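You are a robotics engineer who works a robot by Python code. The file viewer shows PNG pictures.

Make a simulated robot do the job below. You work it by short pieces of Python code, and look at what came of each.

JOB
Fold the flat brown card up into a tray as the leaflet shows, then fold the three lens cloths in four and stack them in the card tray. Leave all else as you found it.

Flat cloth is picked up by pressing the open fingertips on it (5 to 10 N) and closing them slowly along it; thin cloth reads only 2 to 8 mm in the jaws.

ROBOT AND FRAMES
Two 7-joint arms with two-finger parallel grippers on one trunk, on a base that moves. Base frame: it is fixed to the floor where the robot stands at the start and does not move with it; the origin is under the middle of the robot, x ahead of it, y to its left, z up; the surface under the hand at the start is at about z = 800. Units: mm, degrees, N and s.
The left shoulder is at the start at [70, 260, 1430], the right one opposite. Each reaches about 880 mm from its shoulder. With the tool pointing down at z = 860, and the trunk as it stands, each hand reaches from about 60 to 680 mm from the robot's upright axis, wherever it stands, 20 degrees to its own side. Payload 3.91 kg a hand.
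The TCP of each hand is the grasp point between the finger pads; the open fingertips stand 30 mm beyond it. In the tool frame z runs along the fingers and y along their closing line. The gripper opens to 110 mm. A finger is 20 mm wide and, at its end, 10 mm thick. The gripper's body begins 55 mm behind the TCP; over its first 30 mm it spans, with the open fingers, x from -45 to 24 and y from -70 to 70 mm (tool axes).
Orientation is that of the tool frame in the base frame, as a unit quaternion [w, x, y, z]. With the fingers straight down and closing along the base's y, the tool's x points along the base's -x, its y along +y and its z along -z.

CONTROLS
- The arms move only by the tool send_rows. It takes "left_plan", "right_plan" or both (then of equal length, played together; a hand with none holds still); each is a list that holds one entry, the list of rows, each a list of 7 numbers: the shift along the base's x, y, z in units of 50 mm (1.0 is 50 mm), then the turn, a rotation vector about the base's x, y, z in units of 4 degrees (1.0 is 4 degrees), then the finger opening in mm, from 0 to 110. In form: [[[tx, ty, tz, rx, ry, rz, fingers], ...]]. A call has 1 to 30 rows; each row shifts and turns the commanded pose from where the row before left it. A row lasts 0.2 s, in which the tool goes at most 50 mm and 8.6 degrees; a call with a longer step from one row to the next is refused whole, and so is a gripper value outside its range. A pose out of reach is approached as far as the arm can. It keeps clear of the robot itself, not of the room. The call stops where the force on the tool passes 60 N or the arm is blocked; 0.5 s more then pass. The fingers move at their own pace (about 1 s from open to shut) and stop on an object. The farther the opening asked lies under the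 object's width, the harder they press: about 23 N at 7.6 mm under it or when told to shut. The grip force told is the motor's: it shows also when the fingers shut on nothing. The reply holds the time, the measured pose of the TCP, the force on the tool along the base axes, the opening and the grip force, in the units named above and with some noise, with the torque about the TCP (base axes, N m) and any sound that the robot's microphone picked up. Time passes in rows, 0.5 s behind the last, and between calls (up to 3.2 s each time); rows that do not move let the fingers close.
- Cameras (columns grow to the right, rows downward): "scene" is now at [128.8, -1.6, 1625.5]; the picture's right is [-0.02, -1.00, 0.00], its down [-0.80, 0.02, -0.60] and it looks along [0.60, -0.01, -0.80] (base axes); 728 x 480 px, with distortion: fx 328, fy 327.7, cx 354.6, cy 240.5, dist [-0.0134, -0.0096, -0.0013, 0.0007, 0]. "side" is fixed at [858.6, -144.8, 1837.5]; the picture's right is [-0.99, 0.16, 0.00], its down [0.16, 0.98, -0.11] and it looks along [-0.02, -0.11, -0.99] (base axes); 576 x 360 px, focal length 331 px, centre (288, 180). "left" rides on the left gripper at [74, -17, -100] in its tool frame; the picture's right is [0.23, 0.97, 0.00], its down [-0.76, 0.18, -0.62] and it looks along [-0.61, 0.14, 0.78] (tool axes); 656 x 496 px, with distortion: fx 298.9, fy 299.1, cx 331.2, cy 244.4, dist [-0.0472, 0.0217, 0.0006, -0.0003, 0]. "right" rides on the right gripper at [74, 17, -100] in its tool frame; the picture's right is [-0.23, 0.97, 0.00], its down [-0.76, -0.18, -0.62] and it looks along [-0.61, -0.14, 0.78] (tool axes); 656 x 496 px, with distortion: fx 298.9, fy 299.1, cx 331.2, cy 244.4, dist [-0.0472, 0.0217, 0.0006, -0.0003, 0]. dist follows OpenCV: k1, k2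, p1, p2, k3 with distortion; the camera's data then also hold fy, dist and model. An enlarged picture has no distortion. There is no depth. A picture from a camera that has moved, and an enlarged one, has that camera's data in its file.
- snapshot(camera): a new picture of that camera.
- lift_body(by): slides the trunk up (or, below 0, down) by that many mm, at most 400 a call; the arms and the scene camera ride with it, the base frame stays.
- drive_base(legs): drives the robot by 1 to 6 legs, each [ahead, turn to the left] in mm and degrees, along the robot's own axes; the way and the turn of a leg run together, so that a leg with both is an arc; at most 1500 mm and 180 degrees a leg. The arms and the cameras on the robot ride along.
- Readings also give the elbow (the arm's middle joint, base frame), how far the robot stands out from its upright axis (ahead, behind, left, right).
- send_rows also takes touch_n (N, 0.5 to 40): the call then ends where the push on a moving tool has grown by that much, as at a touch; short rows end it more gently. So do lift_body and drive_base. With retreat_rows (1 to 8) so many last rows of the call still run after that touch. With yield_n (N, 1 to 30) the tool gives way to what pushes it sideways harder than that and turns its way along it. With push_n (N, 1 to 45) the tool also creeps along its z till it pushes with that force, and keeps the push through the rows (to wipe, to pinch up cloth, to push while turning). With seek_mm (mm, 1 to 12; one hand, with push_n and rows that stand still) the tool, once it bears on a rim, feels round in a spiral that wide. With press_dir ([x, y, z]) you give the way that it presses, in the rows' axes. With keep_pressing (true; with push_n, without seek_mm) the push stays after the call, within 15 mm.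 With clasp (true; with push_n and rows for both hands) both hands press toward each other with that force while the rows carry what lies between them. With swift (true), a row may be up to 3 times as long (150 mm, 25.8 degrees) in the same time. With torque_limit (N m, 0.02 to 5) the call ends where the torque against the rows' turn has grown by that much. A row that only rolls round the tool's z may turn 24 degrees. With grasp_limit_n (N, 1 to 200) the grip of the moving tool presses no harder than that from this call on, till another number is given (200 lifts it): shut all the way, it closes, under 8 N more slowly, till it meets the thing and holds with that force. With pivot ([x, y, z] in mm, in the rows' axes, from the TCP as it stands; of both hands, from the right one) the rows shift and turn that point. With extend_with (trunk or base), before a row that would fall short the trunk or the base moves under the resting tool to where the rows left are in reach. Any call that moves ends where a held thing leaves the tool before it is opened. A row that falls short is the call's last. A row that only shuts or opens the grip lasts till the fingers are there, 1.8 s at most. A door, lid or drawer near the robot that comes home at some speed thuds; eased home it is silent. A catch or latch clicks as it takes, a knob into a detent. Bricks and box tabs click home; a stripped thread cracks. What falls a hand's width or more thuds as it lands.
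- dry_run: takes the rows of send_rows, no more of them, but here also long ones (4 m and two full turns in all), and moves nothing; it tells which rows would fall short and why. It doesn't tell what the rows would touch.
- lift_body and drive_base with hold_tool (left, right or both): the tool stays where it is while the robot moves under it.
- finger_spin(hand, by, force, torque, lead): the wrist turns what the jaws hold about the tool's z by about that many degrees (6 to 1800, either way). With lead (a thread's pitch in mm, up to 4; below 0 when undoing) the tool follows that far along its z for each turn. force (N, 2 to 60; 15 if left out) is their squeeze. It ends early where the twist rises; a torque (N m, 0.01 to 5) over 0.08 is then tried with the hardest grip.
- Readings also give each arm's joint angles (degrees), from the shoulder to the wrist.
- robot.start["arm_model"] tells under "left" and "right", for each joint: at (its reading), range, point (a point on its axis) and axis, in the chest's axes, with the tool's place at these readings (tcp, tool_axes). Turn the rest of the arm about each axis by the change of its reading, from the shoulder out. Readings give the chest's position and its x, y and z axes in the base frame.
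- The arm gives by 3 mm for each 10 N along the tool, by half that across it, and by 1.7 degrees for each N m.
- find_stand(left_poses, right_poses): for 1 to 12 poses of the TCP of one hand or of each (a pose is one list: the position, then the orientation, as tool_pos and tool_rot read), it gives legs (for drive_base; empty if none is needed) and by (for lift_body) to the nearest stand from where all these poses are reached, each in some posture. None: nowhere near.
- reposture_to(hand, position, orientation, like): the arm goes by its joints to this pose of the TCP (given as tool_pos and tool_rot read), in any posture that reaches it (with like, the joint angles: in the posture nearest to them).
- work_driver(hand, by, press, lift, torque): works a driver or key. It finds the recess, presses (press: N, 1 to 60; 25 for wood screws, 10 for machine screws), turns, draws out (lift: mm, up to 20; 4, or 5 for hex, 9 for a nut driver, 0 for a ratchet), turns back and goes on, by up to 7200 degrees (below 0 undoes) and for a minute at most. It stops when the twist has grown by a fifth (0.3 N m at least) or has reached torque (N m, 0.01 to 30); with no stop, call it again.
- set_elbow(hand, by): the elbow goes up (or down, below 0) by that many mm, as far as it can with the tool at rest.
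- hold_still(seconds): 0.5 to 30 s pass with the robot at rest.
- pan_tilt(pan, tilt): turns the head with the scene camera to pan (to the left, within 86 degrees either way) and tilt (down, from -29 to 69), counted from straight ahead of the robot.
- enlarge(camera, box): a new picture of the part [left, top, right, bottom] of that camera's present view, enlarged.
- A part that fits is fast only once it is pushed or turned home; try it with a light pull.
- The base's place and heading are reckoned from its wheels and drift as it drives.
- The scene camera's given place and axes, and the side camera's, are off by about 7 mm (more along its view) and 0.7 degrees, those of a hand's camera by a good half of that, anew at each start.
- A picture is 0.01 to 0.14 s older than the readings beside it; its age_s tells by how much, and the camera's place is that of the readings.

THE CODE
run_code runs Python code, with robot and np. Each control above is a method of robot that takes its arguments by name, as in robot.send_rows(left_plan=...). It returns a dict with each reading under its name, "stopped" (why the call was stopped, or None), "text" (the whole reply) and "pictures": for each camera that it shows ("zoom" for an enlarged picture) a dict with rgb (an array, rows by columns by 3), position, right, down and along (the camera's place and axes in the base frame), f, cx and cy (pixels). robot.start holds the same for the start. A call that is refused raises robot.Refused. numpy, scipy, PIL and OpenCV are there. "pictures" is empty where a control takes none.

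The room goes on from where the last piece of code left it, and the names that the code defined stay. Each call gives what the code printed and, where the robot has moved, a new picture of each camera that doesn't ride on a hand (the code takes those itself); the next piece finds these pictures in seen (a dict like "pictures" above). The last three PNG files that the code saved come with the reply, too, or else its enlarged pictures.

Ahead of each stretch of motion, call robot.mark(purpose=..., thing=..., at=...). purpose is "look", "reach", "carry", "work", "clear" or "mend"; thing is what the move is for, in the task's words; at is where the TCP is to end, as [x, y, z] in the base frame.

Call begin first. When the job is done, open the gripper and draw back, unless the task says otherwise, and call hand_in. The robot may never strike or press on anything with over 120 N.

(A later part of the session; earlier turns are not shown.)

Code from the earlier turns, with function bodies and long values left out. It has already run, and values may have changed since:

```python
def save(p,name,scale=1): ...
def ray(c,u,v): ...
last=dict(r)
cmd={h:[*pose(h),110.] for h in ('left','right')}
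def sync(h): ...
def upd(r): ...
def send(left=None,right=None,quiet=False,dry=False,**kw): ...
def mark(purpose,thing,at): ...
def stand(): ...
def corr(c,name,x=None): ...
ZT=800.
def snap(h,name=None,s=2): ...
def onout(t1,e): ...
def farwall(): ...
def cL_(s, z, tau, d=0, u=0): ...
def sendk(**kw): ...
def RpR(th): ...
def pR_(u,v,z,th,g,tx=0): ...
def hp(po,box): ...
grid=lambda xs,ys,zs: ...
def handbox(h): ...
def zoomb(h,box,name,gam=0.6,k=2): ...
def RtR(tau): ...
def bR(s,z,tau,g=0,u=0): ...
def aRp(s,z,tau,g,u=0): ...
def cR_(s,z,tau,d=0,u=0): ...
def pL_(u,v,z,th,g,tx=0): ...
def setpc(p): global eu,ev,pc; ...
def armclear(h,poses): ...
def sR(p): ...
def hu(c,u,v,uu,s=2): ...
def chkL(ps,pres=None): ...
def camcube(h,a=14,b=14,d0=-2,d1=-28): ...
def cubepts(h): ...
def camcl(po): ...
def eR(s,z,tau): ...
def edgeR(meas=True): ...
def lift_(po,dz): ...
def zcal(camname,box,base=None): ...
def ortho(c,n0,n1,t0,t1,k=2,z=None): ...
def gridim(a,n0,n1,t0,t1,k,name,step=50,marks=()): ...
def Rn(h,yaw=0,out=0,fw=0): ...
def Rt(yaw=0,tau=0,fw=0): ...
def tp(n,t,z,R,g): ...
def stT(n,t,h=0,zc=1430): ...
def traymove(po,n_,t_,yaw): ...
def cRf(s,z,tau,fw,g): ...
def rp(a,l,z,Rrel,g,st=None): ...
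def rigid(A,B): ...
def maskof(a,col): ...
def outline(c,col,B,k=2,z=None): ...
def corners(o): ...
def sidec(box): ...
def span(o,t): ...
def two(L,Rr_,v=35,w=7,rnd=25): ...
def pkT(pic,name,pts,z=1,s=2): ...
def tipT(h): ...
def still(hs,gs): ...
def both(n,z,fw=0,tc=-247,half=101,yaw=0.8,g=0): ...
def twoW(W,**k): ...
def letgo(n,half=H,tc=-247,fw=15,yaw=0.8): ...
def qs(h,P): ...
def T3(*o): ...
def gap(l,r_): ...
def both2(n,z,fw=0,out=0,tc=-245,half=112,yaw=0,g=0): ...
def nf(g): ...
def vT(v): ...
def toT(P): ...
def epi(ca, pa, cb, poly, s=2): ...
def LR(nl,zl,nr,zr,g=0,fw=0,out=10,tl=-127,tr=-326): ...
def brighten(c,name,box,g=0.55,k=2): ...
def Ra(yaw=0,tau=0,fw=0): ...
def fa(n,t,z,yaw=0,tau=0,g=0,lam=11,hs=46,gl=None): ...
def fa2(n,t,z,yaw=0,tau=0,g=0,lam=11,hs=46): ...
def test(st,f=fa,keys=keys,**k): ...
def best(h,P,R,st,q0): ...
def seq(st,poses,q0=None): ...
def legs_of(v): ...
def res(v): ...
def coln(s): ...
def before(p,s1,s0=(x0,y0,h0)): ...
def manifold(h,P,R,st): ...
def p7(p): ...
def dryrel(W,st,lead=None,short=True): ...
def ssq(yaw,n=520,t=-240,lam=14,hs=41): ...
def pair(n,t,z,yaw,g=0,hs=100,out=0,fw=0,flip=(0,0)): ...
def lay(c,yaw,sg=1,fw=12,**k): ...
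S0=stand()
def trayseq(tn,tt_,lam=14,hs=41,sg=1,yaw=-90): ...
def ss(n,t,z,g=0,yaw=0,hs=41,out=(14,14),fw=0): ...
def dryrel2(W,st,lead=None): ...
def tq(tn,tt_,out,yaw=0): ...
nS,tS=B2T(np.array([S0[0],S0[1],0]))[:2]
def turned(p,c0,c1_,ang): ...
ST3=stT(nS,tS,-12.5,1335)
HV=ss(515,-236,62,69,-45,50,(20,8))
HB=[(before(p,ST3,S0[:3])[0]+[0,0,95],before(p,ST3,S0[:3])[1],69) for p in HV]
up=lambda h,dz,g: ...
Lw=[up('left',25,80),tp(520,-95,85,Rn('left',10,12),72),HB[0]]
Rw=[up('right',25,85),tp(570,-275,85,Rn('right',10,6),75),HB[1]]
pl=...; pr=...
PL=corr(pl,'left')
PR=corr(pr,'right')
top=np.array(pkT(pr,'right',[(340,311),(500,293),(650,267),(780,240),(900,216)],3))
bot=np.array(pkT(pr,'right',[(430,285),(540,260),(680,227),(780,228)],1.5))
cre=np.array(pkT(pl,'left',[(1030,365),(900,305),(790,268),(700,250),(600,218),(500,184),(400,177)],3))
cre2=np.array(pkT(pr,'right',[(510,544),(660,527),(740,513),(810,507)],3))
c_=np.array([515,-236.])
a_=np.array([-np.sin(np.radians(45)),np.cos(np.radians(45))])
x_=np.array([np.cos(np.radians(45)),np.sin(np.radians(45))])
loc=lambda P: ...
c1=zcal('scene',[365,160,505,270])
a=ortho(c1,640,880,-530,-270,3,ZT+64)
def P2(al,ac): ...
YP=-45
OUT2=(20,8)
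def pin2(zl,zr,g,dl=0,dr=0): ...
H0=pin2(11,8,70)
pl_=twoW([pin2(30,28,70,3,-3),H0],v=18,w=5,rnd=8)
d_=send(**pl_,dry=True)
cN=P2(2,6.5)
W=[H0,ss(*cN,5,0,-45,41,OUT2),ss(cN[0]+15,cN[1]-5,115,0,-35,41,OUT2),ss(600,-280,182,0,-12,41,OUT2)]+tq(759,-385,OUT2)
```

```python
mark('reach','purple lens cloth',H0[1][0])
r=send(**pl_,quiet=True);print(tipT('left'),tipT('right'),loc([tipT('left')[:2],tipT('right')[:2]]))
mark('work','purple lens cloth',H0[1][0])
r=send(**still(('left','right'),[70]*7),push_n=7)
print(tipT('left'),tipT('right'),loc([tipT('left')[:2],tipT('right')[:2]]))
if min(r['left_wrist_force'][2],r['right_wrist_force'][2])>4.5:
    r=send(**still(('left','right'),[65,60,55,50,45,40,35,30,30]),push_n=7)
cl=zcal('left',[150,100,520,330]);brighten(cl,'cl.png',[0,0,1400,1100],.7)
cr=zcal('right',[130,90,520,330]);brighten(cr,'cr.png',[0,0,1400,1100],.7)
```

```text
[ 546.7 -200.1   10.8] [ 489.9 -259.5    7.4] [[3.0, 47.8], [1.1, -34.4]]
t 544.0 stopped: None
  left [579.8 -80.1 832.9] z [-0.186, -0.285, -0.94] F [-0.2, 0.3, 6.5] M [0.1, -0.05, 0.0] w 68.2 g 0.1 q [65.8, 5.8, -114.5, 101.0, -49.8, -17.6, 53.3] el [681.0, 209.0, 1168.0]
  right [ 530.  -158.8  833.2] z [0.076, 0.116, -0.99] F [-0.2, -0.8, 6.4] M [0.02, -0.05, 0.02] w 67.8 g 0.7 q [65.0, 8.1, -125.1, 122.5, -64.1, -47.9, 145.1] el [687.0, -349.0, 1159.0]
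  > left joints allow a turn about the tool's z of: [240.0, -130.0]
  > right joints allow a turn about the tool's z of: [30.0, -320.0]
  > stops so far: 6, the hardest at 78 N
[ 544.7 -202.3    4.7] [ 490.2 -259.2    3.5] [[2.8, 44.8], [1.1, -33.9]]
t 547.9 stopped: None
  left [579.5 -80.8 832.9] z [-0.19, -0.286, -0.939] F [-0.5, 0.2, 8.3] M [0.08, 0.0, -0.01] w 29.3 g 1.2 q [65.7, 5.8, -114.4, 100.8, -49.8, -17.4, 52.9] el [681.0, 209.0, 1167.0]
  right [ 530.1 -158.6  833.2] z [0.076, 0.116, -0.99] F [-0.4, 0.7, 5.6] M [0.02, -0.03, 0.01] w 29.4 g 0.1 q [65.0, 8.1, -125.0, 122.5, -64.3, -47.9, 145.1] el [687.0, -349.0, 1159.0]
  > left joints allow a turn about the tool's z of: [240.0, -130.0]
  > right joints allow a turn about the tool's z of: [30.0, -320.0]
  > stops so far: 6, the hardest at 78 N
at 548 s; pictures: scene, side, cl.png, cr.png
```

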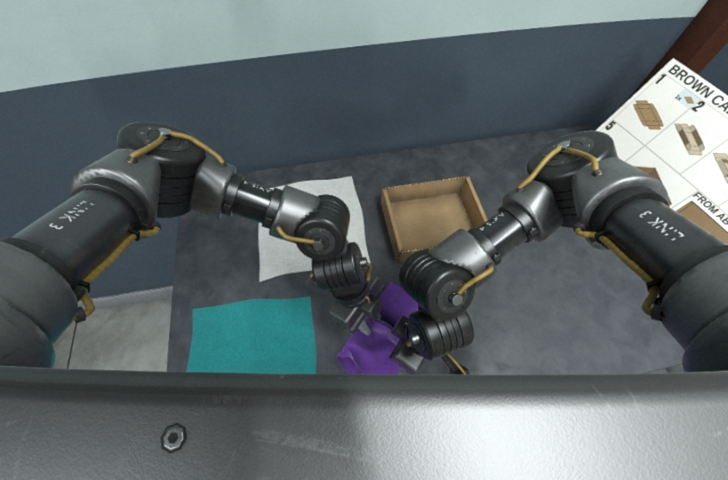

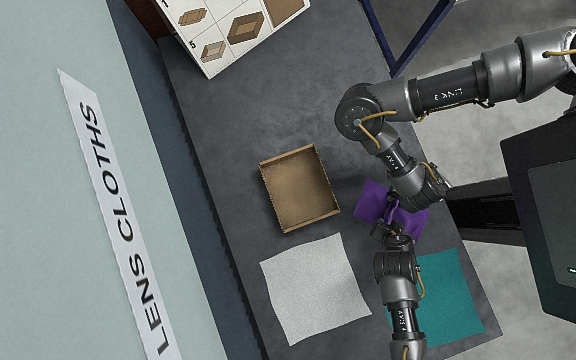

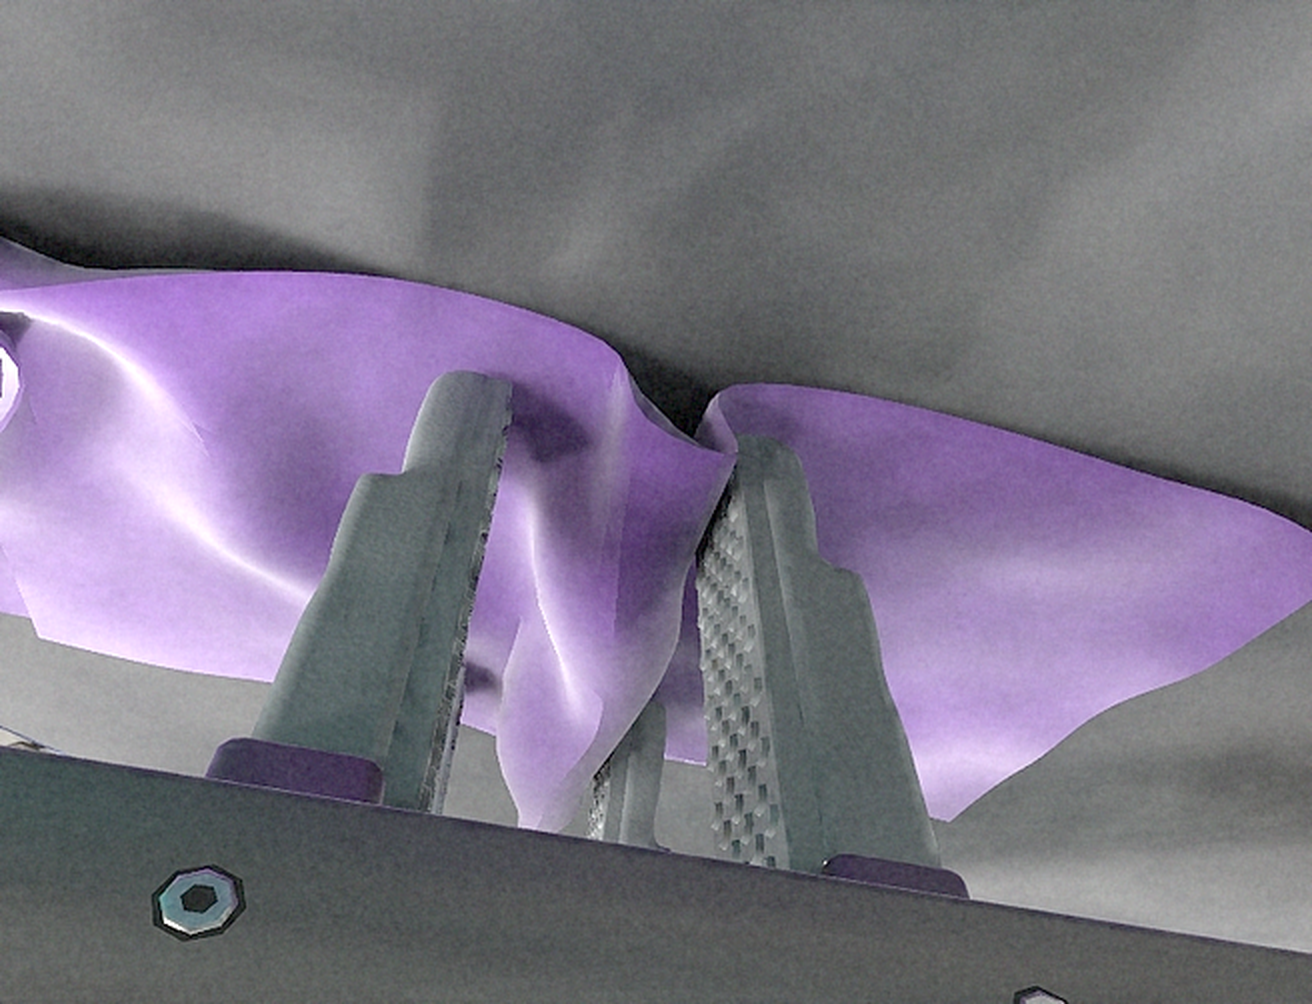

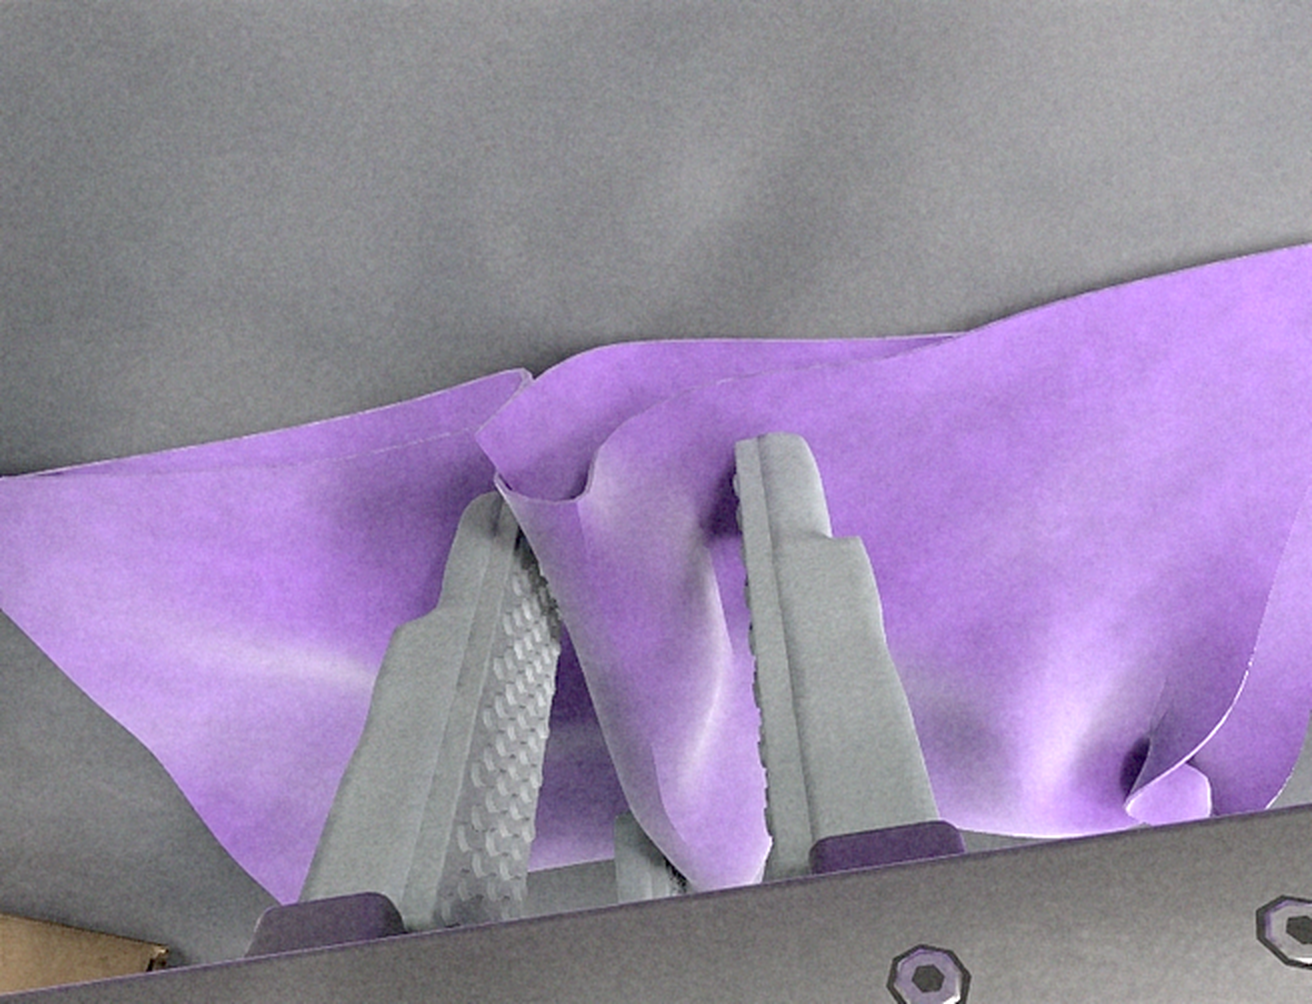

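```python
cl=zcal('left',[275,175,385,260]);brighten(cl,'cl.png',[0,0,1400,1100],.7)
cr=zcal('right',[255,160,375,250]);brighten(cr,'cr.png',[0,0,1400,1100],.7)
c1=zcal('scene',[335,280,425,375]);save(c1,'c1.png',2)
def onplane(c,pts,ac,s=2):
    out=[]
    for u,v in pts:
        o,d=ray(c,u/s,v/s);oT=toT(o);dT=vT(d);k=(ac-(oT[:2]-c_)@x_)/(dT[:2]@x_);P=oT+k*dT
        out.append((round(float((P[:2]-c_)@a_),1),round(float(P[2]),1)))
    return out
```

```text
at 548 s; pictures: cl.png, cr.png, c1.png
```

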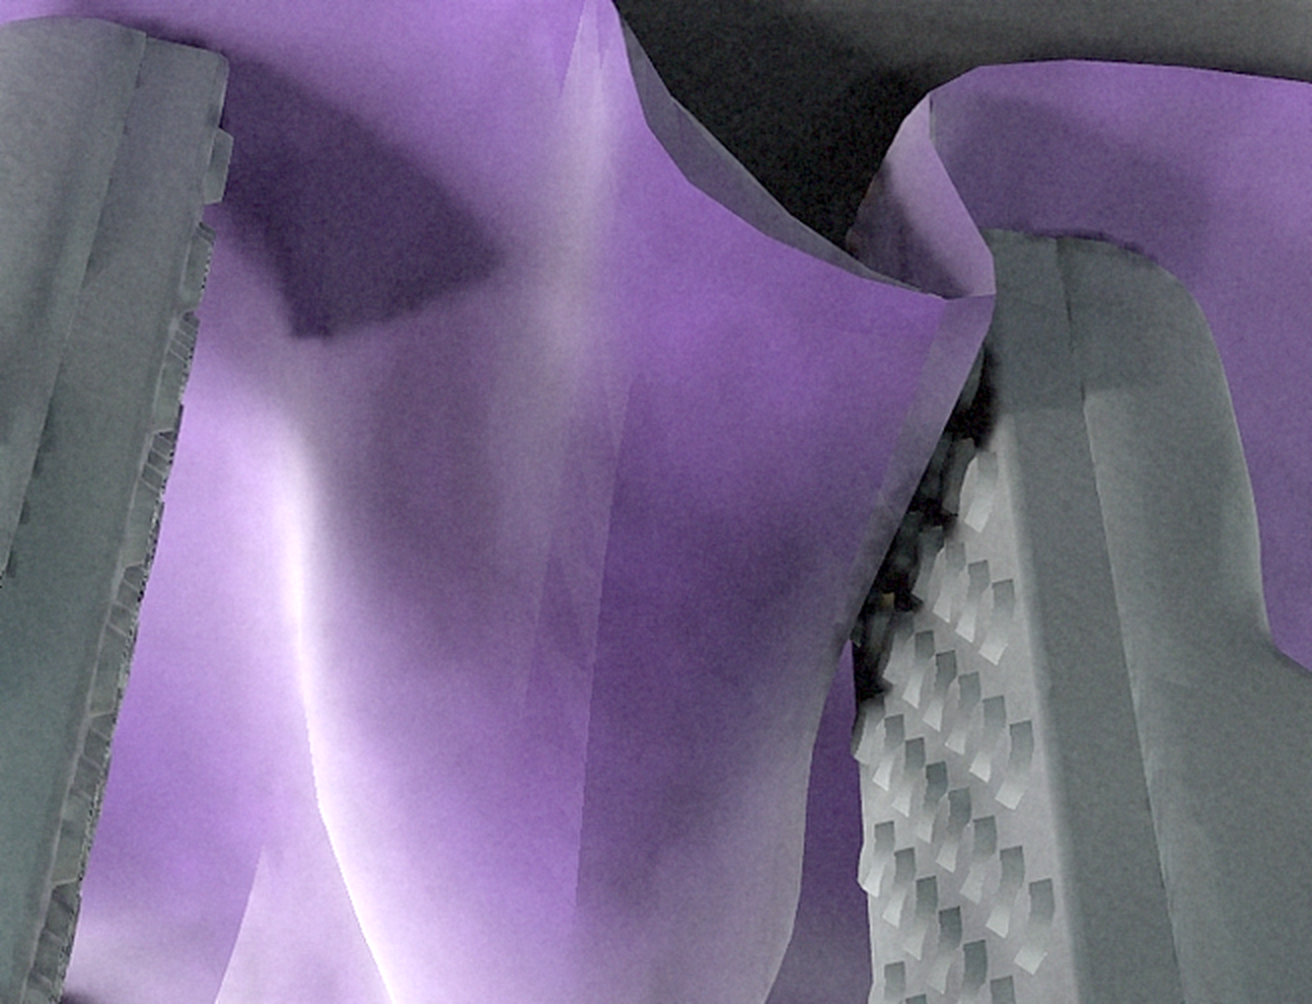

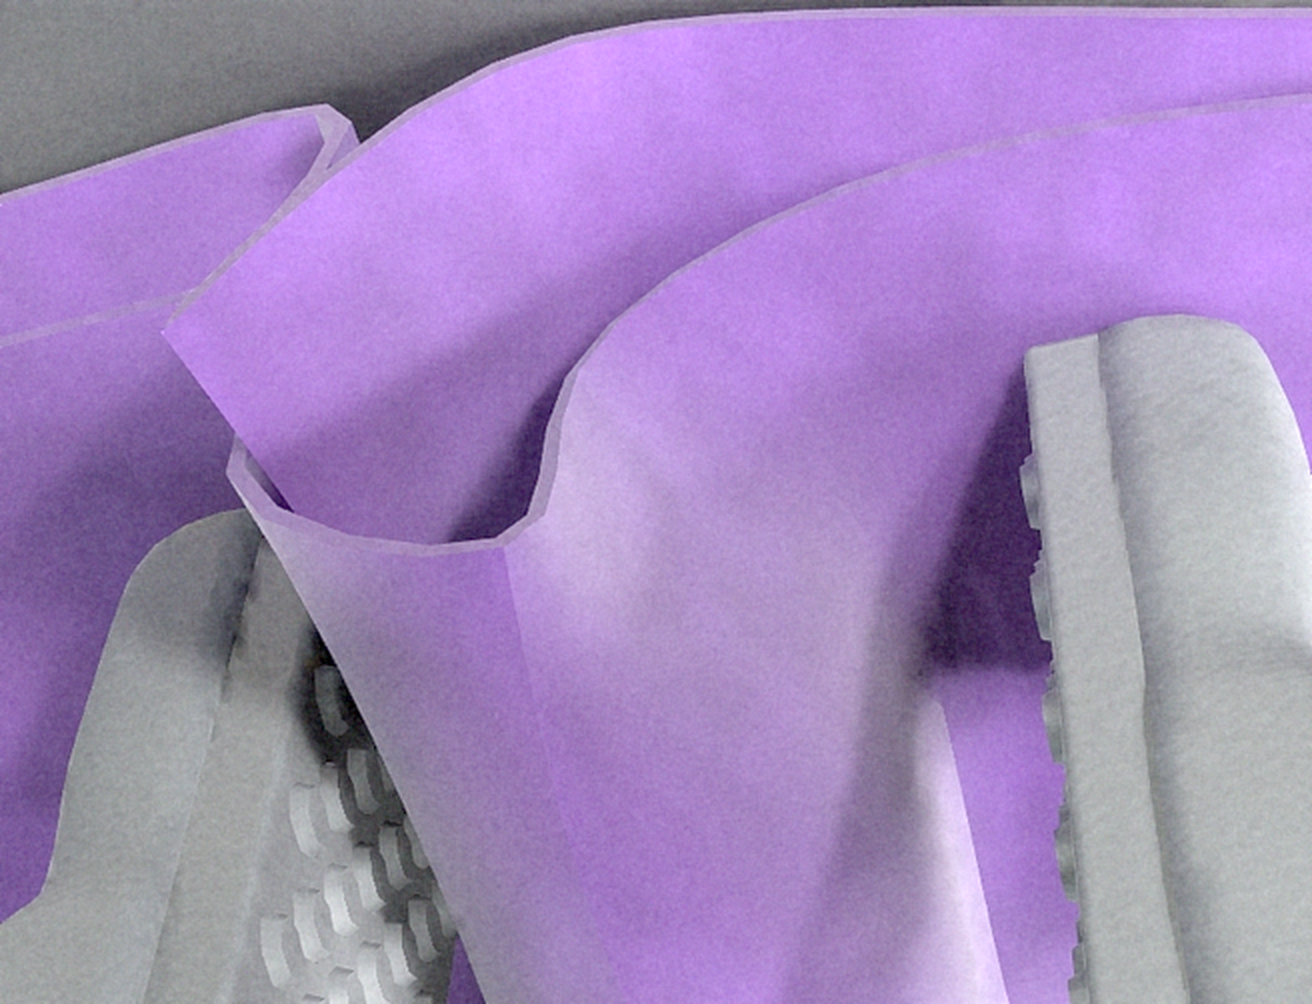

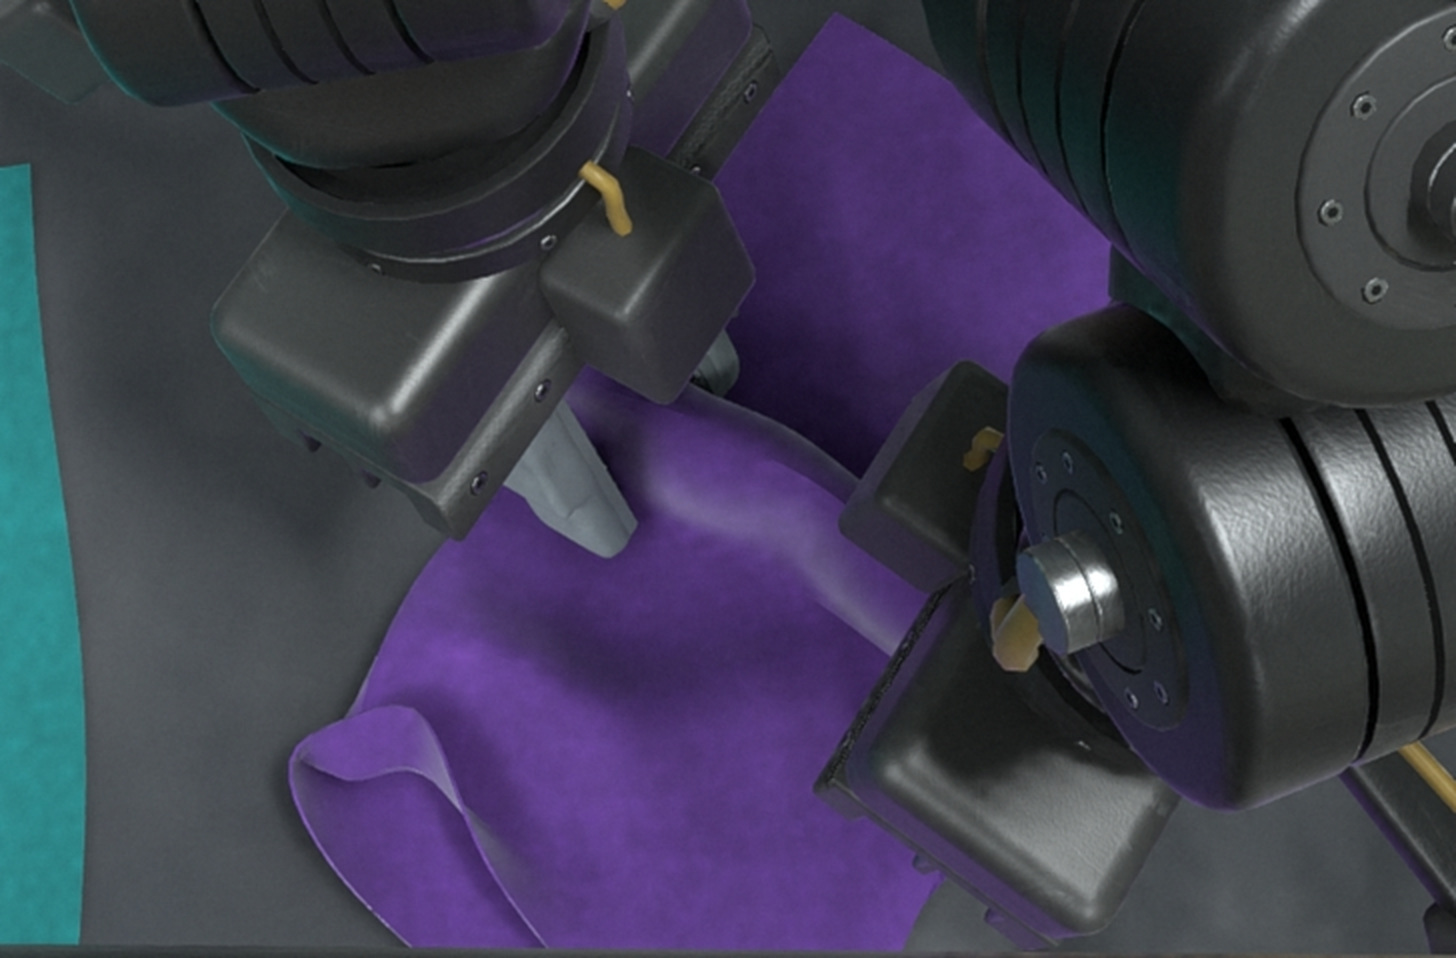

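```python
print('crease (along,z)',onplane(cl,[(612,5),(650,130),(692,185),(770,238),(860,273),(947,298),(995,293),(992,255),(935,140),(930,92),(980,66),(1070,60),(1300,76)],66))
print('top edge',onplane(cr,[(1300,95),(1000,140),(830,192),(680,270),(572,372),(545,440),(528,512),(497,542),(430,545),(285,510),(230,472),(240,440)],-54))
print('bottom edge',onplane(cr,[(1300,8),(700,16),(570,36),(410,106),(300,200),(163,331),(350,125),(325,105),(150,150),(0,196)],-62))
print('fingers',loc([tipT('left')[:2],tipT('right')[:2]]))
```

```text
crease (along,z) [(5.1, 7.6), (3.2, 13.1), (1.5, 15.2), (-1.4, 16.8), (-4.6, 17.5), (-7.8, 17.8), (-9.5, 17.1), (-9.3, 15.4), (-7.0, 10.7), (-6.8, 8.4), (-8.6, 6.6), (-12.0, 5.3), (-20.9, 3.5)]
top edge [(30.2, 3.6), (18.1, 2.2), (11.0, 3.3), (4.7, 6.5), (0.3, 11.8), (-0.7, 15.8), (-1.2, 20.1), (-2.4, 21.5), (-5.0, 20.8), (-11.1, 16.8), (-13.7, 13.7), (-13.5, 11.7)]
bottom edge [(30.3, 10.4), (7.7, 1.5), (2.3, 0.8), (-4.2, 3.3), (-8.4, 8.3), (-13.2, 15.2), (-6.7, 3.7), (-7.9, 1.8), (-15.2, 2.2), (-21.5, 3.1)]
fingers [[2.8, 44.0], [1.2, -33.7]]
at 548 s; pictures: none, as the robot has not moved
```

```python
cmd['left'][2]=cmd['right'][2]=30
r=send(**still(('left','right'),[26,22,18,14,14]),push_n=6,grasp_limit_n=8)
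cl=zcal('left',[275,175,385,270]);brighten(cl,'cl.png',[0,0,1400,1100],.7)
cr=zcal('right',[255,160,375,260]);brighten(cr,'cr.png',[0,0,1400,1100],.7)
c1=zcal('scene',[335,280,425,375]);save(c1,'c1.png',2)
```

```text
t 550.2 stopped: None
  left [579.6 -80.6 832.9] z [-0.189, -0.288, -0.939] F [-0.2, -1.3, 5.8] M [0.05, 0.0, 0.0] w 14.4 g 1.4 q [65.6, 6.0, -114.3, 101.0, -49.7, -17.5, 52.8] el [680.0, 210.0, 1167.0]
  right [ 530.4 -158.4  833.3] z [0.077, 0.114, -0.991] F [0.1, -0.6, 4.6] M [0.07, -0.02, 0.02] w 14.2 g 1.0 q [64.9, 8.0, -124.9, 122.5, -64.5, -47.9, 145.3] el [687.0, -349.0, 1159.0]
  > left joints allow a turn about the tool's z of: [240.0, -130.0]
  > right joints allow a turn about the tool's z of: [30.0, -320.0]
  > stops so far: 6, the hardest at 78 N
at 550 s; pictures: scene, side, cl.png, cr.png, c1.png
```

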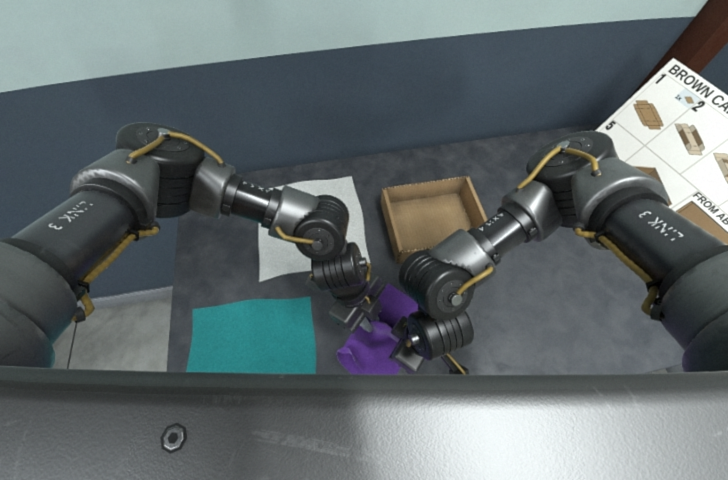

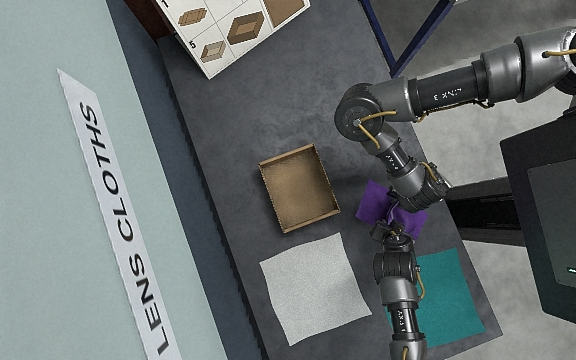

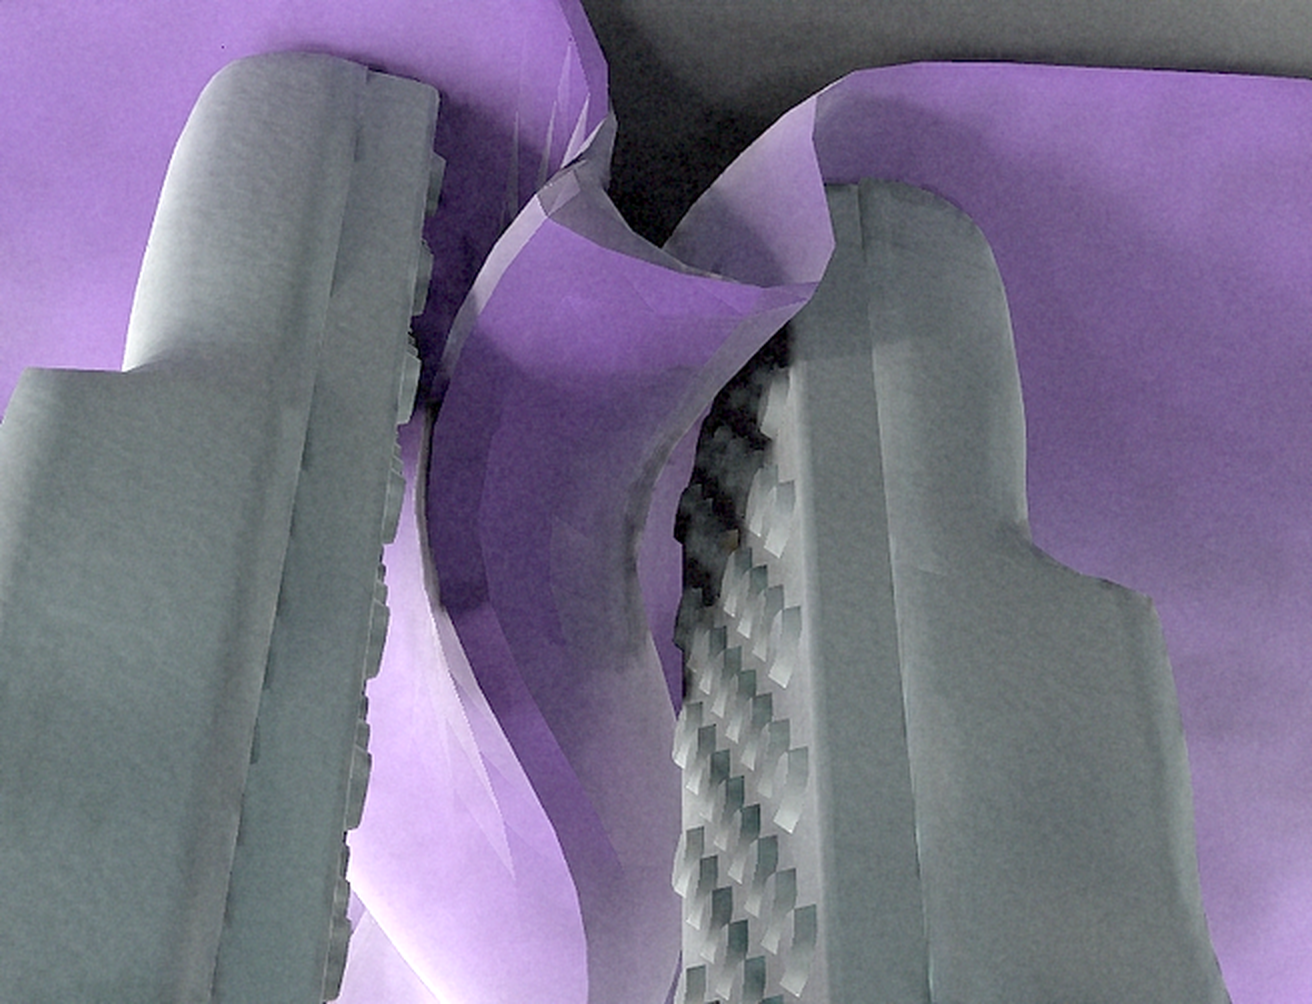

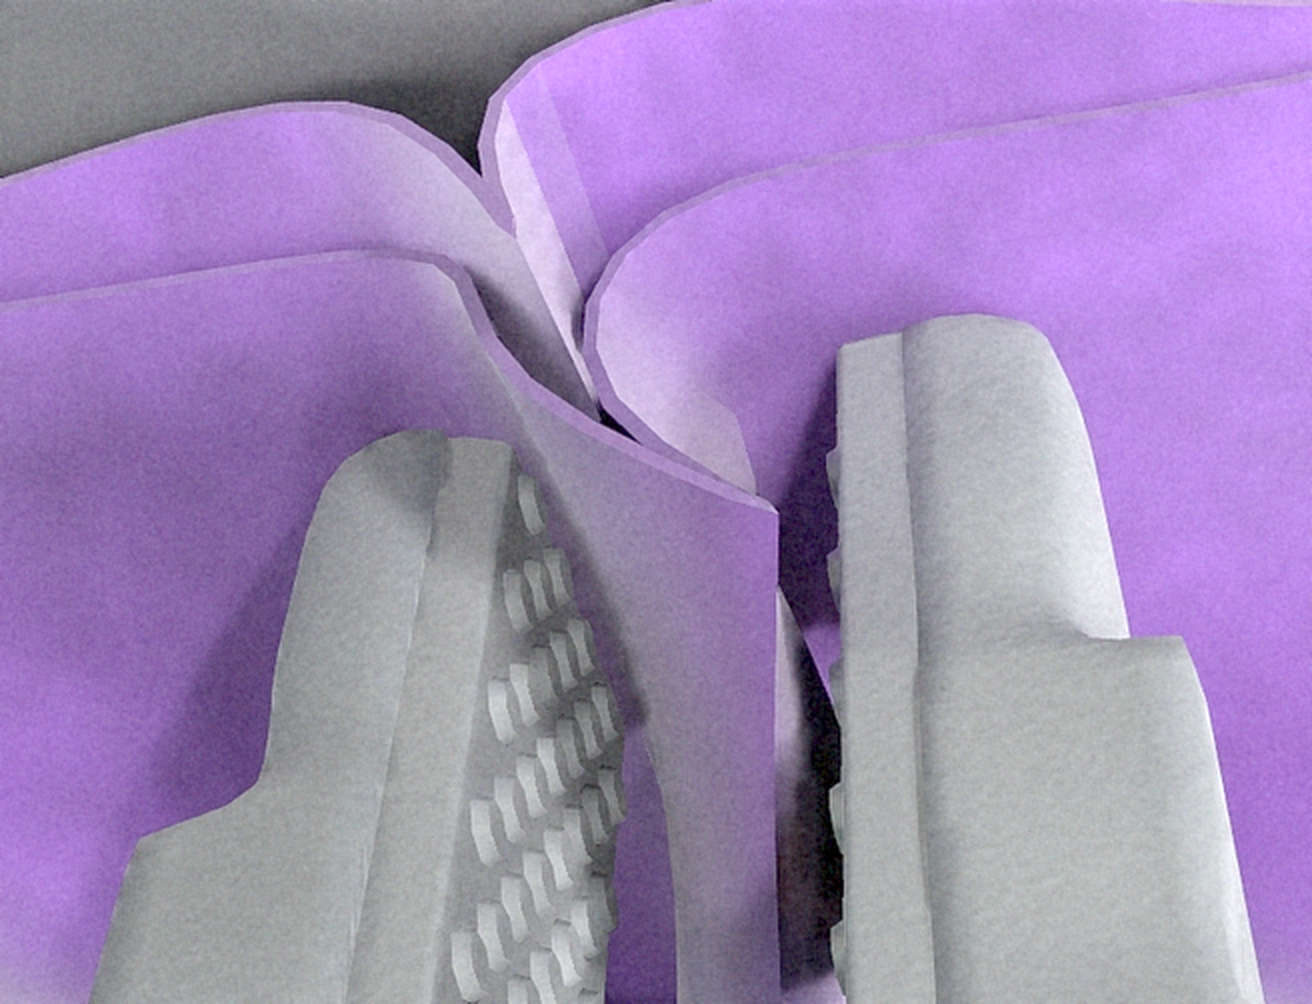

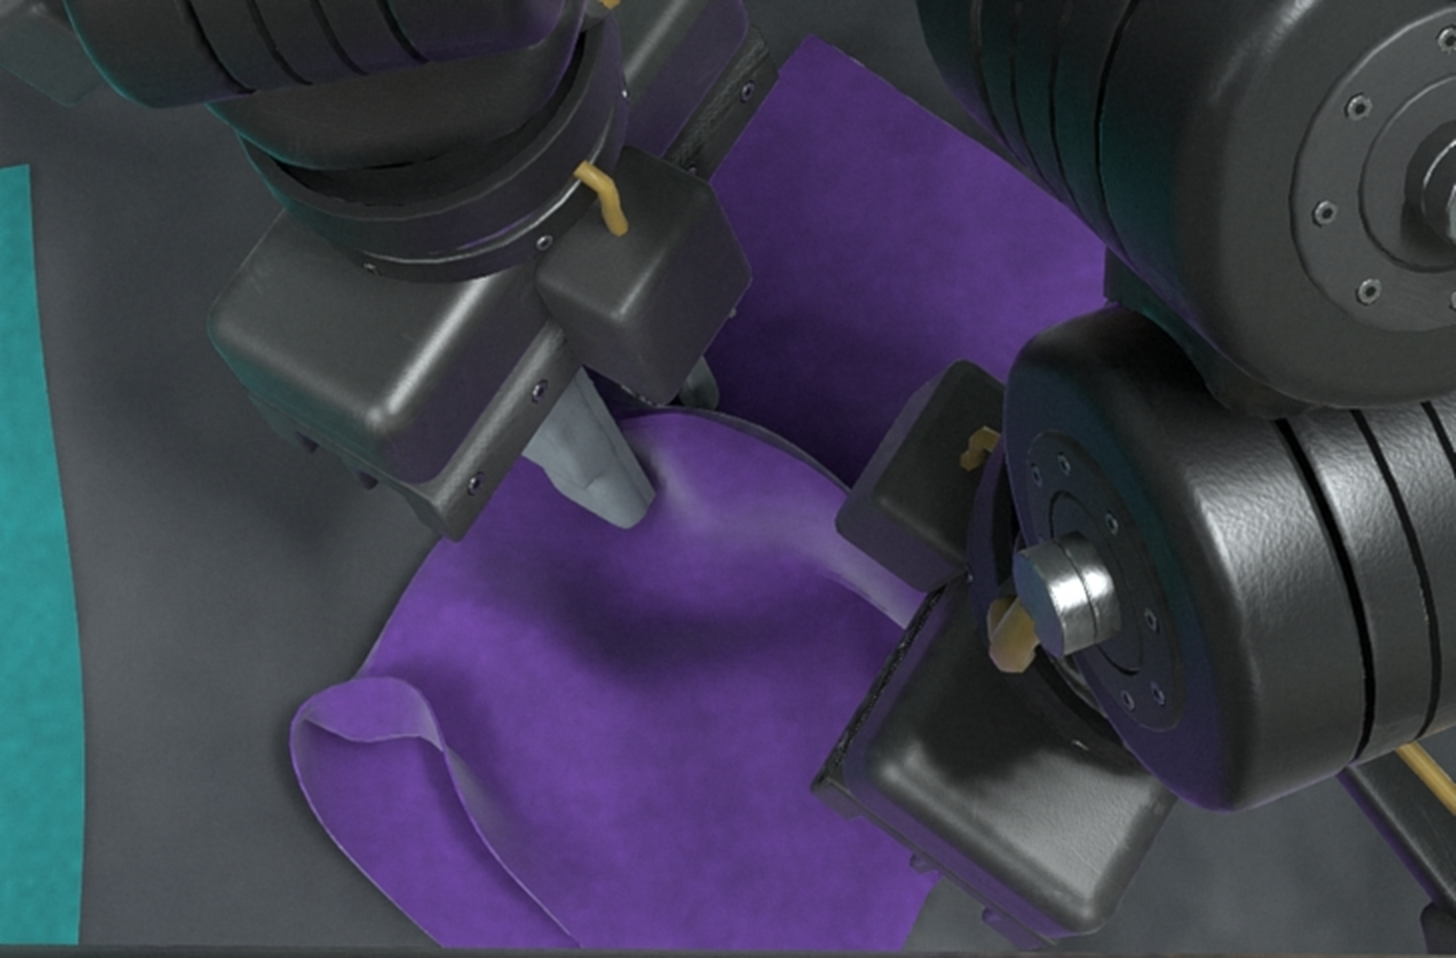

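```python
for h in ('left','right'): cmd[h][2]=14
Lp=[(cmd['left'][0]+[0,0,z],cmd['left'][1],g) for z,g in [(2,14),(3.2,14),(3.2,10),(3.2,7),(3.2,7),(3.2,7)]]
Rp=[(cmd['right'][0]+[0,0,z],cmd['right'][1],g) for z,g in [(1.5,14),(2.6,14),(2.6,9),(2.6,5),(2.6,5),(2.6,5)]]
r=send(left=Lp,right=Rp,grasp_limit_n=2.5)
print(tipT('left'),tipT('right'))
cl=zcal('left',[275,175,385,270]);brighten(cl,'cl.png',[0,0,1400,1100],.7)
cr=zcal('right',[255,160,375,260]);brighten(cr,'cr.png',[0,0,1400,1100],.7)
```

```text
t 551.9 stopped: stopped in row 3 (left hand): the held thing left the tool; the commanded pose is now the measured one
  left [579.1 -80.3 834.2] z [-0.19, -0.286, -0.939] F [-0.2, -0.5, -0.1] M [0.06, -0.02, -0.01] w 10.1 g 0.7 q [65.7, 5.9, -114.2, 101.3, -50.1, -17.6, 53.2] el [681.0, 210.0, 1167.0]
  right [ 529.9 -158.6  834.4] z [0.077, 0.114, -0.991] F [-0.4, -0.4, 1.0] M [0.05, -0.03, 0.03] w 9.7 g 0.1 q [65.0, 7.9, -124.9, 122.8, -64.8, -47.9, 145.8] el [687.0, -348.0, 1159.0]
  > left joints allow a turn about the tool's z of: [240.0, -130.0]
  > right joints allow a turn about the tool's z of: [30.0, -320.0]
  > stops so far: 6, the hardest at 78 N
  > stopped in row 3 (left hand): the held thing left the tool; the commanded pose is now the measured one
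[ 543.8 -202.4    6. ] [ 490.1 -259.     4.7]
at 552 s; pictures: scene, side, cl.png, cr.png
```

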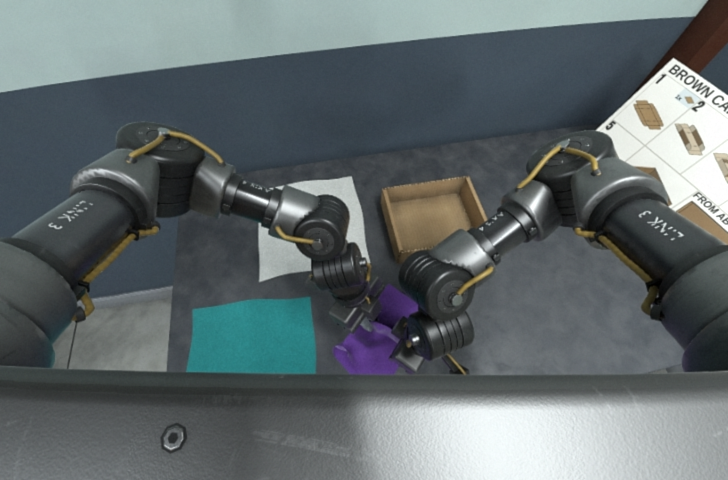

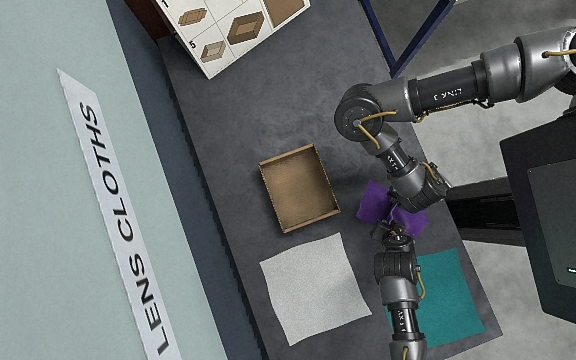

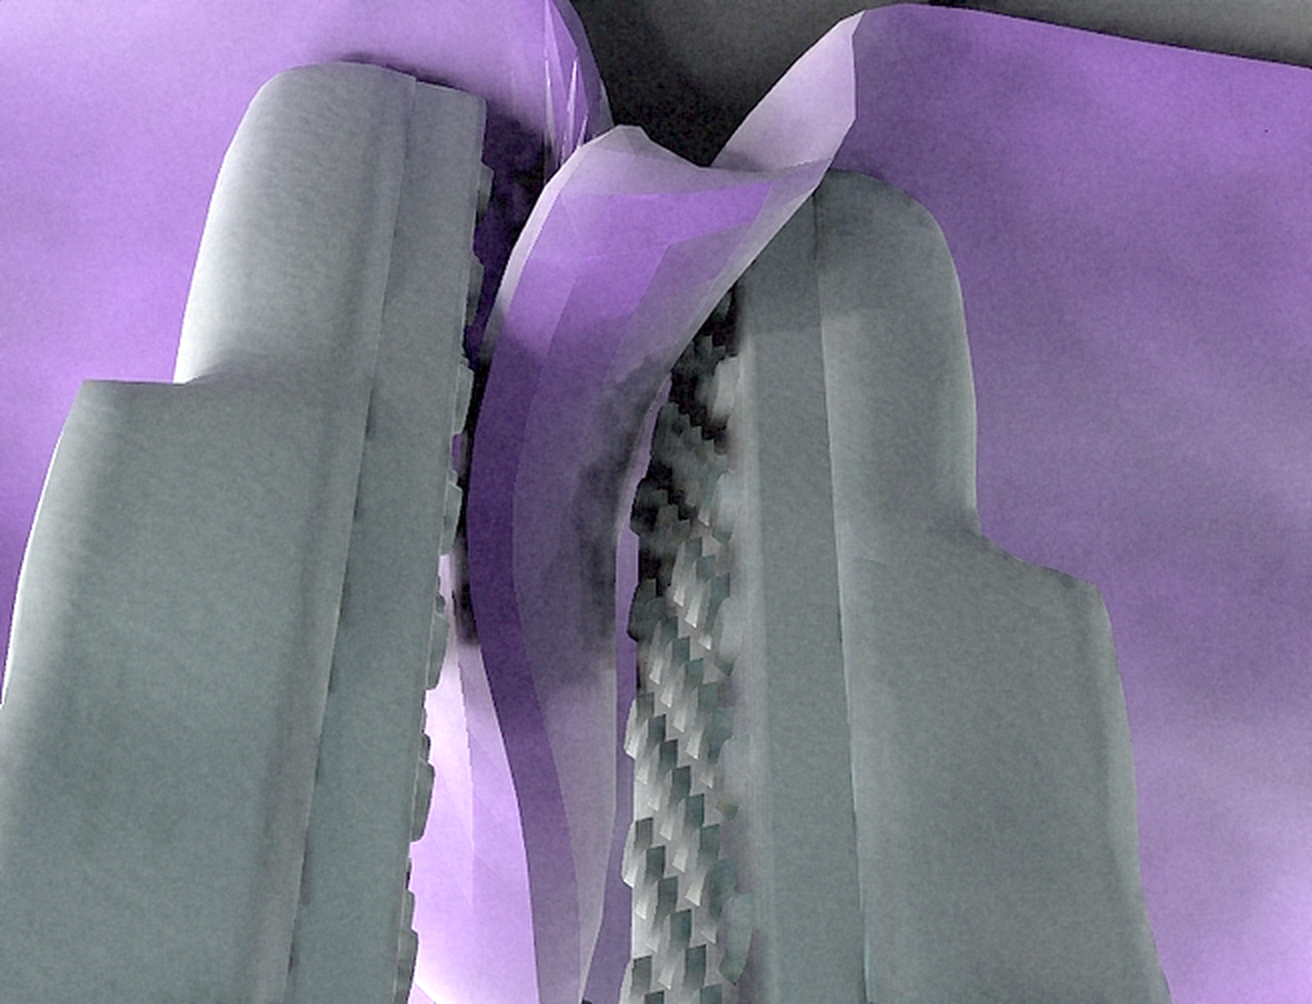

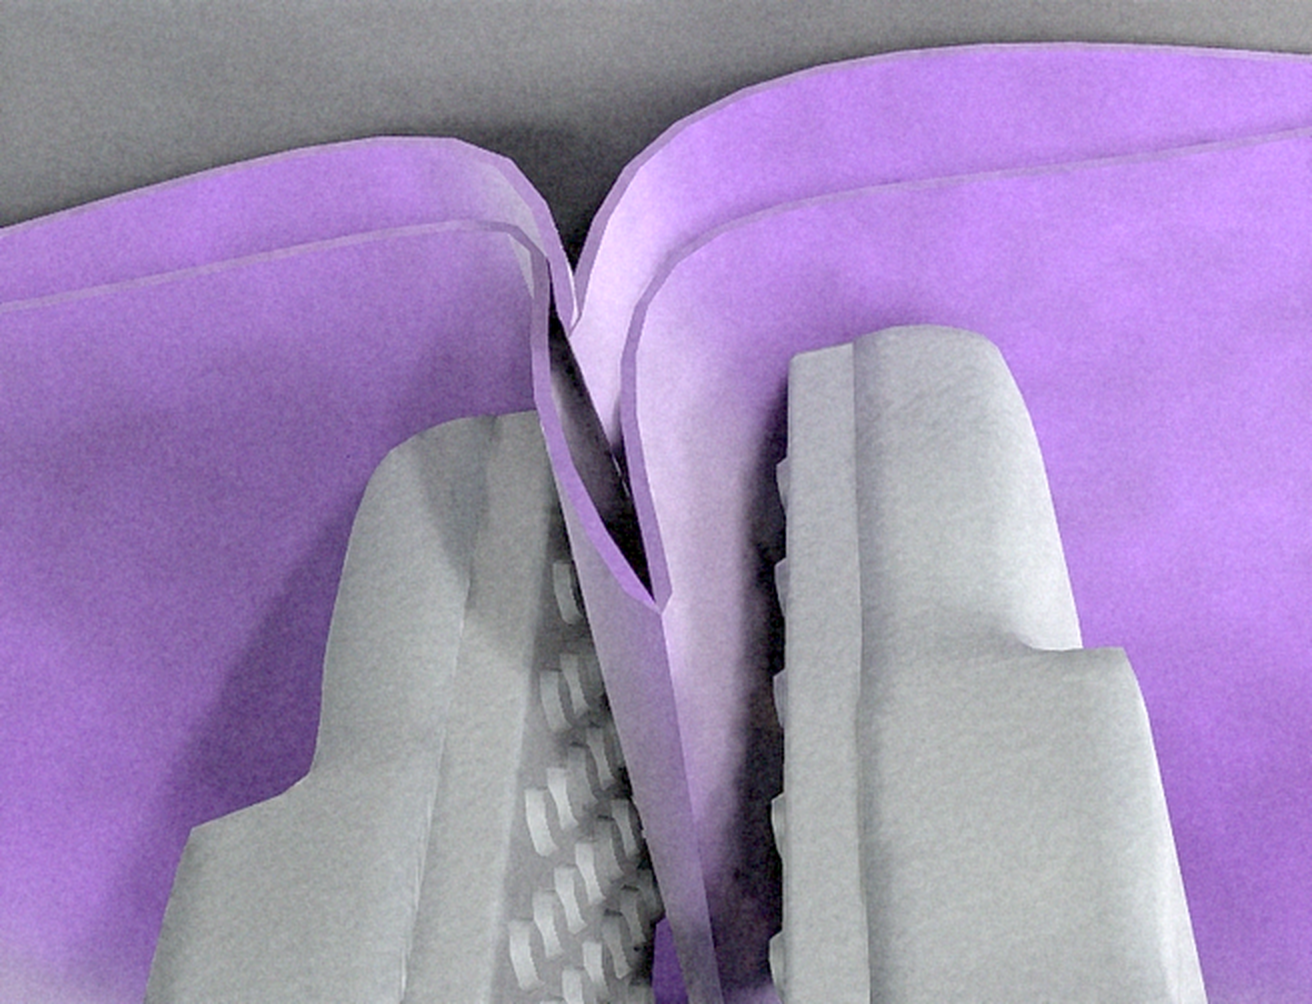

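```python
cmd['left'][2]=10;cmd['right'][2]=9.7
r=send(left=still(('left',),[6,6,6])['left'],right=still(('right',),[4.5,4.5,4.5])['right'],grasp_limit_n=2.5)
cl=zcal('left',[275,165,385,270]);brighten(cl,'cl.png',[0,0,1400,1100],.7)
cr=zcal('right',[255,160,375,260]);brighten(cr,'cr.png',[0,0,1400,1100],.7)
```

```text
t 553.6 stopped: None
  left [579.5 -80.4 834.3] z [-0.191, -0.284, -0.939] F [-0.3, -0.7, 0.1] M [0.07, -0.02, -0.01] w 6.5 g 0.9 q [65.8, 5.9, -114.2, 101.2, -50.1, -17.5, 53.2] el [681.0, 210.0, 1168.0]
  right [ 530.1 -158.5  834.3] z [0.077, 0.114, -0.991] F [-0.2, -0.4, 0.9] M [0.05, -0.03, 0.02] w 3.6 g 0.9 q [65.0, 7.9, -124.9, 122.8, -64.8, -47.9, 145.7] el [687.0, -348.0, 1159.0]
  > left joints allow a turn about the tool's z of: [240.0, -130.0]
  > right joints allow a turn about the tool's z of: [30.0, -320.0]
  > stops so far: 6, the hardest at 78 N
at 554 s; pictures: scene, side, cl.png, cr.png
```

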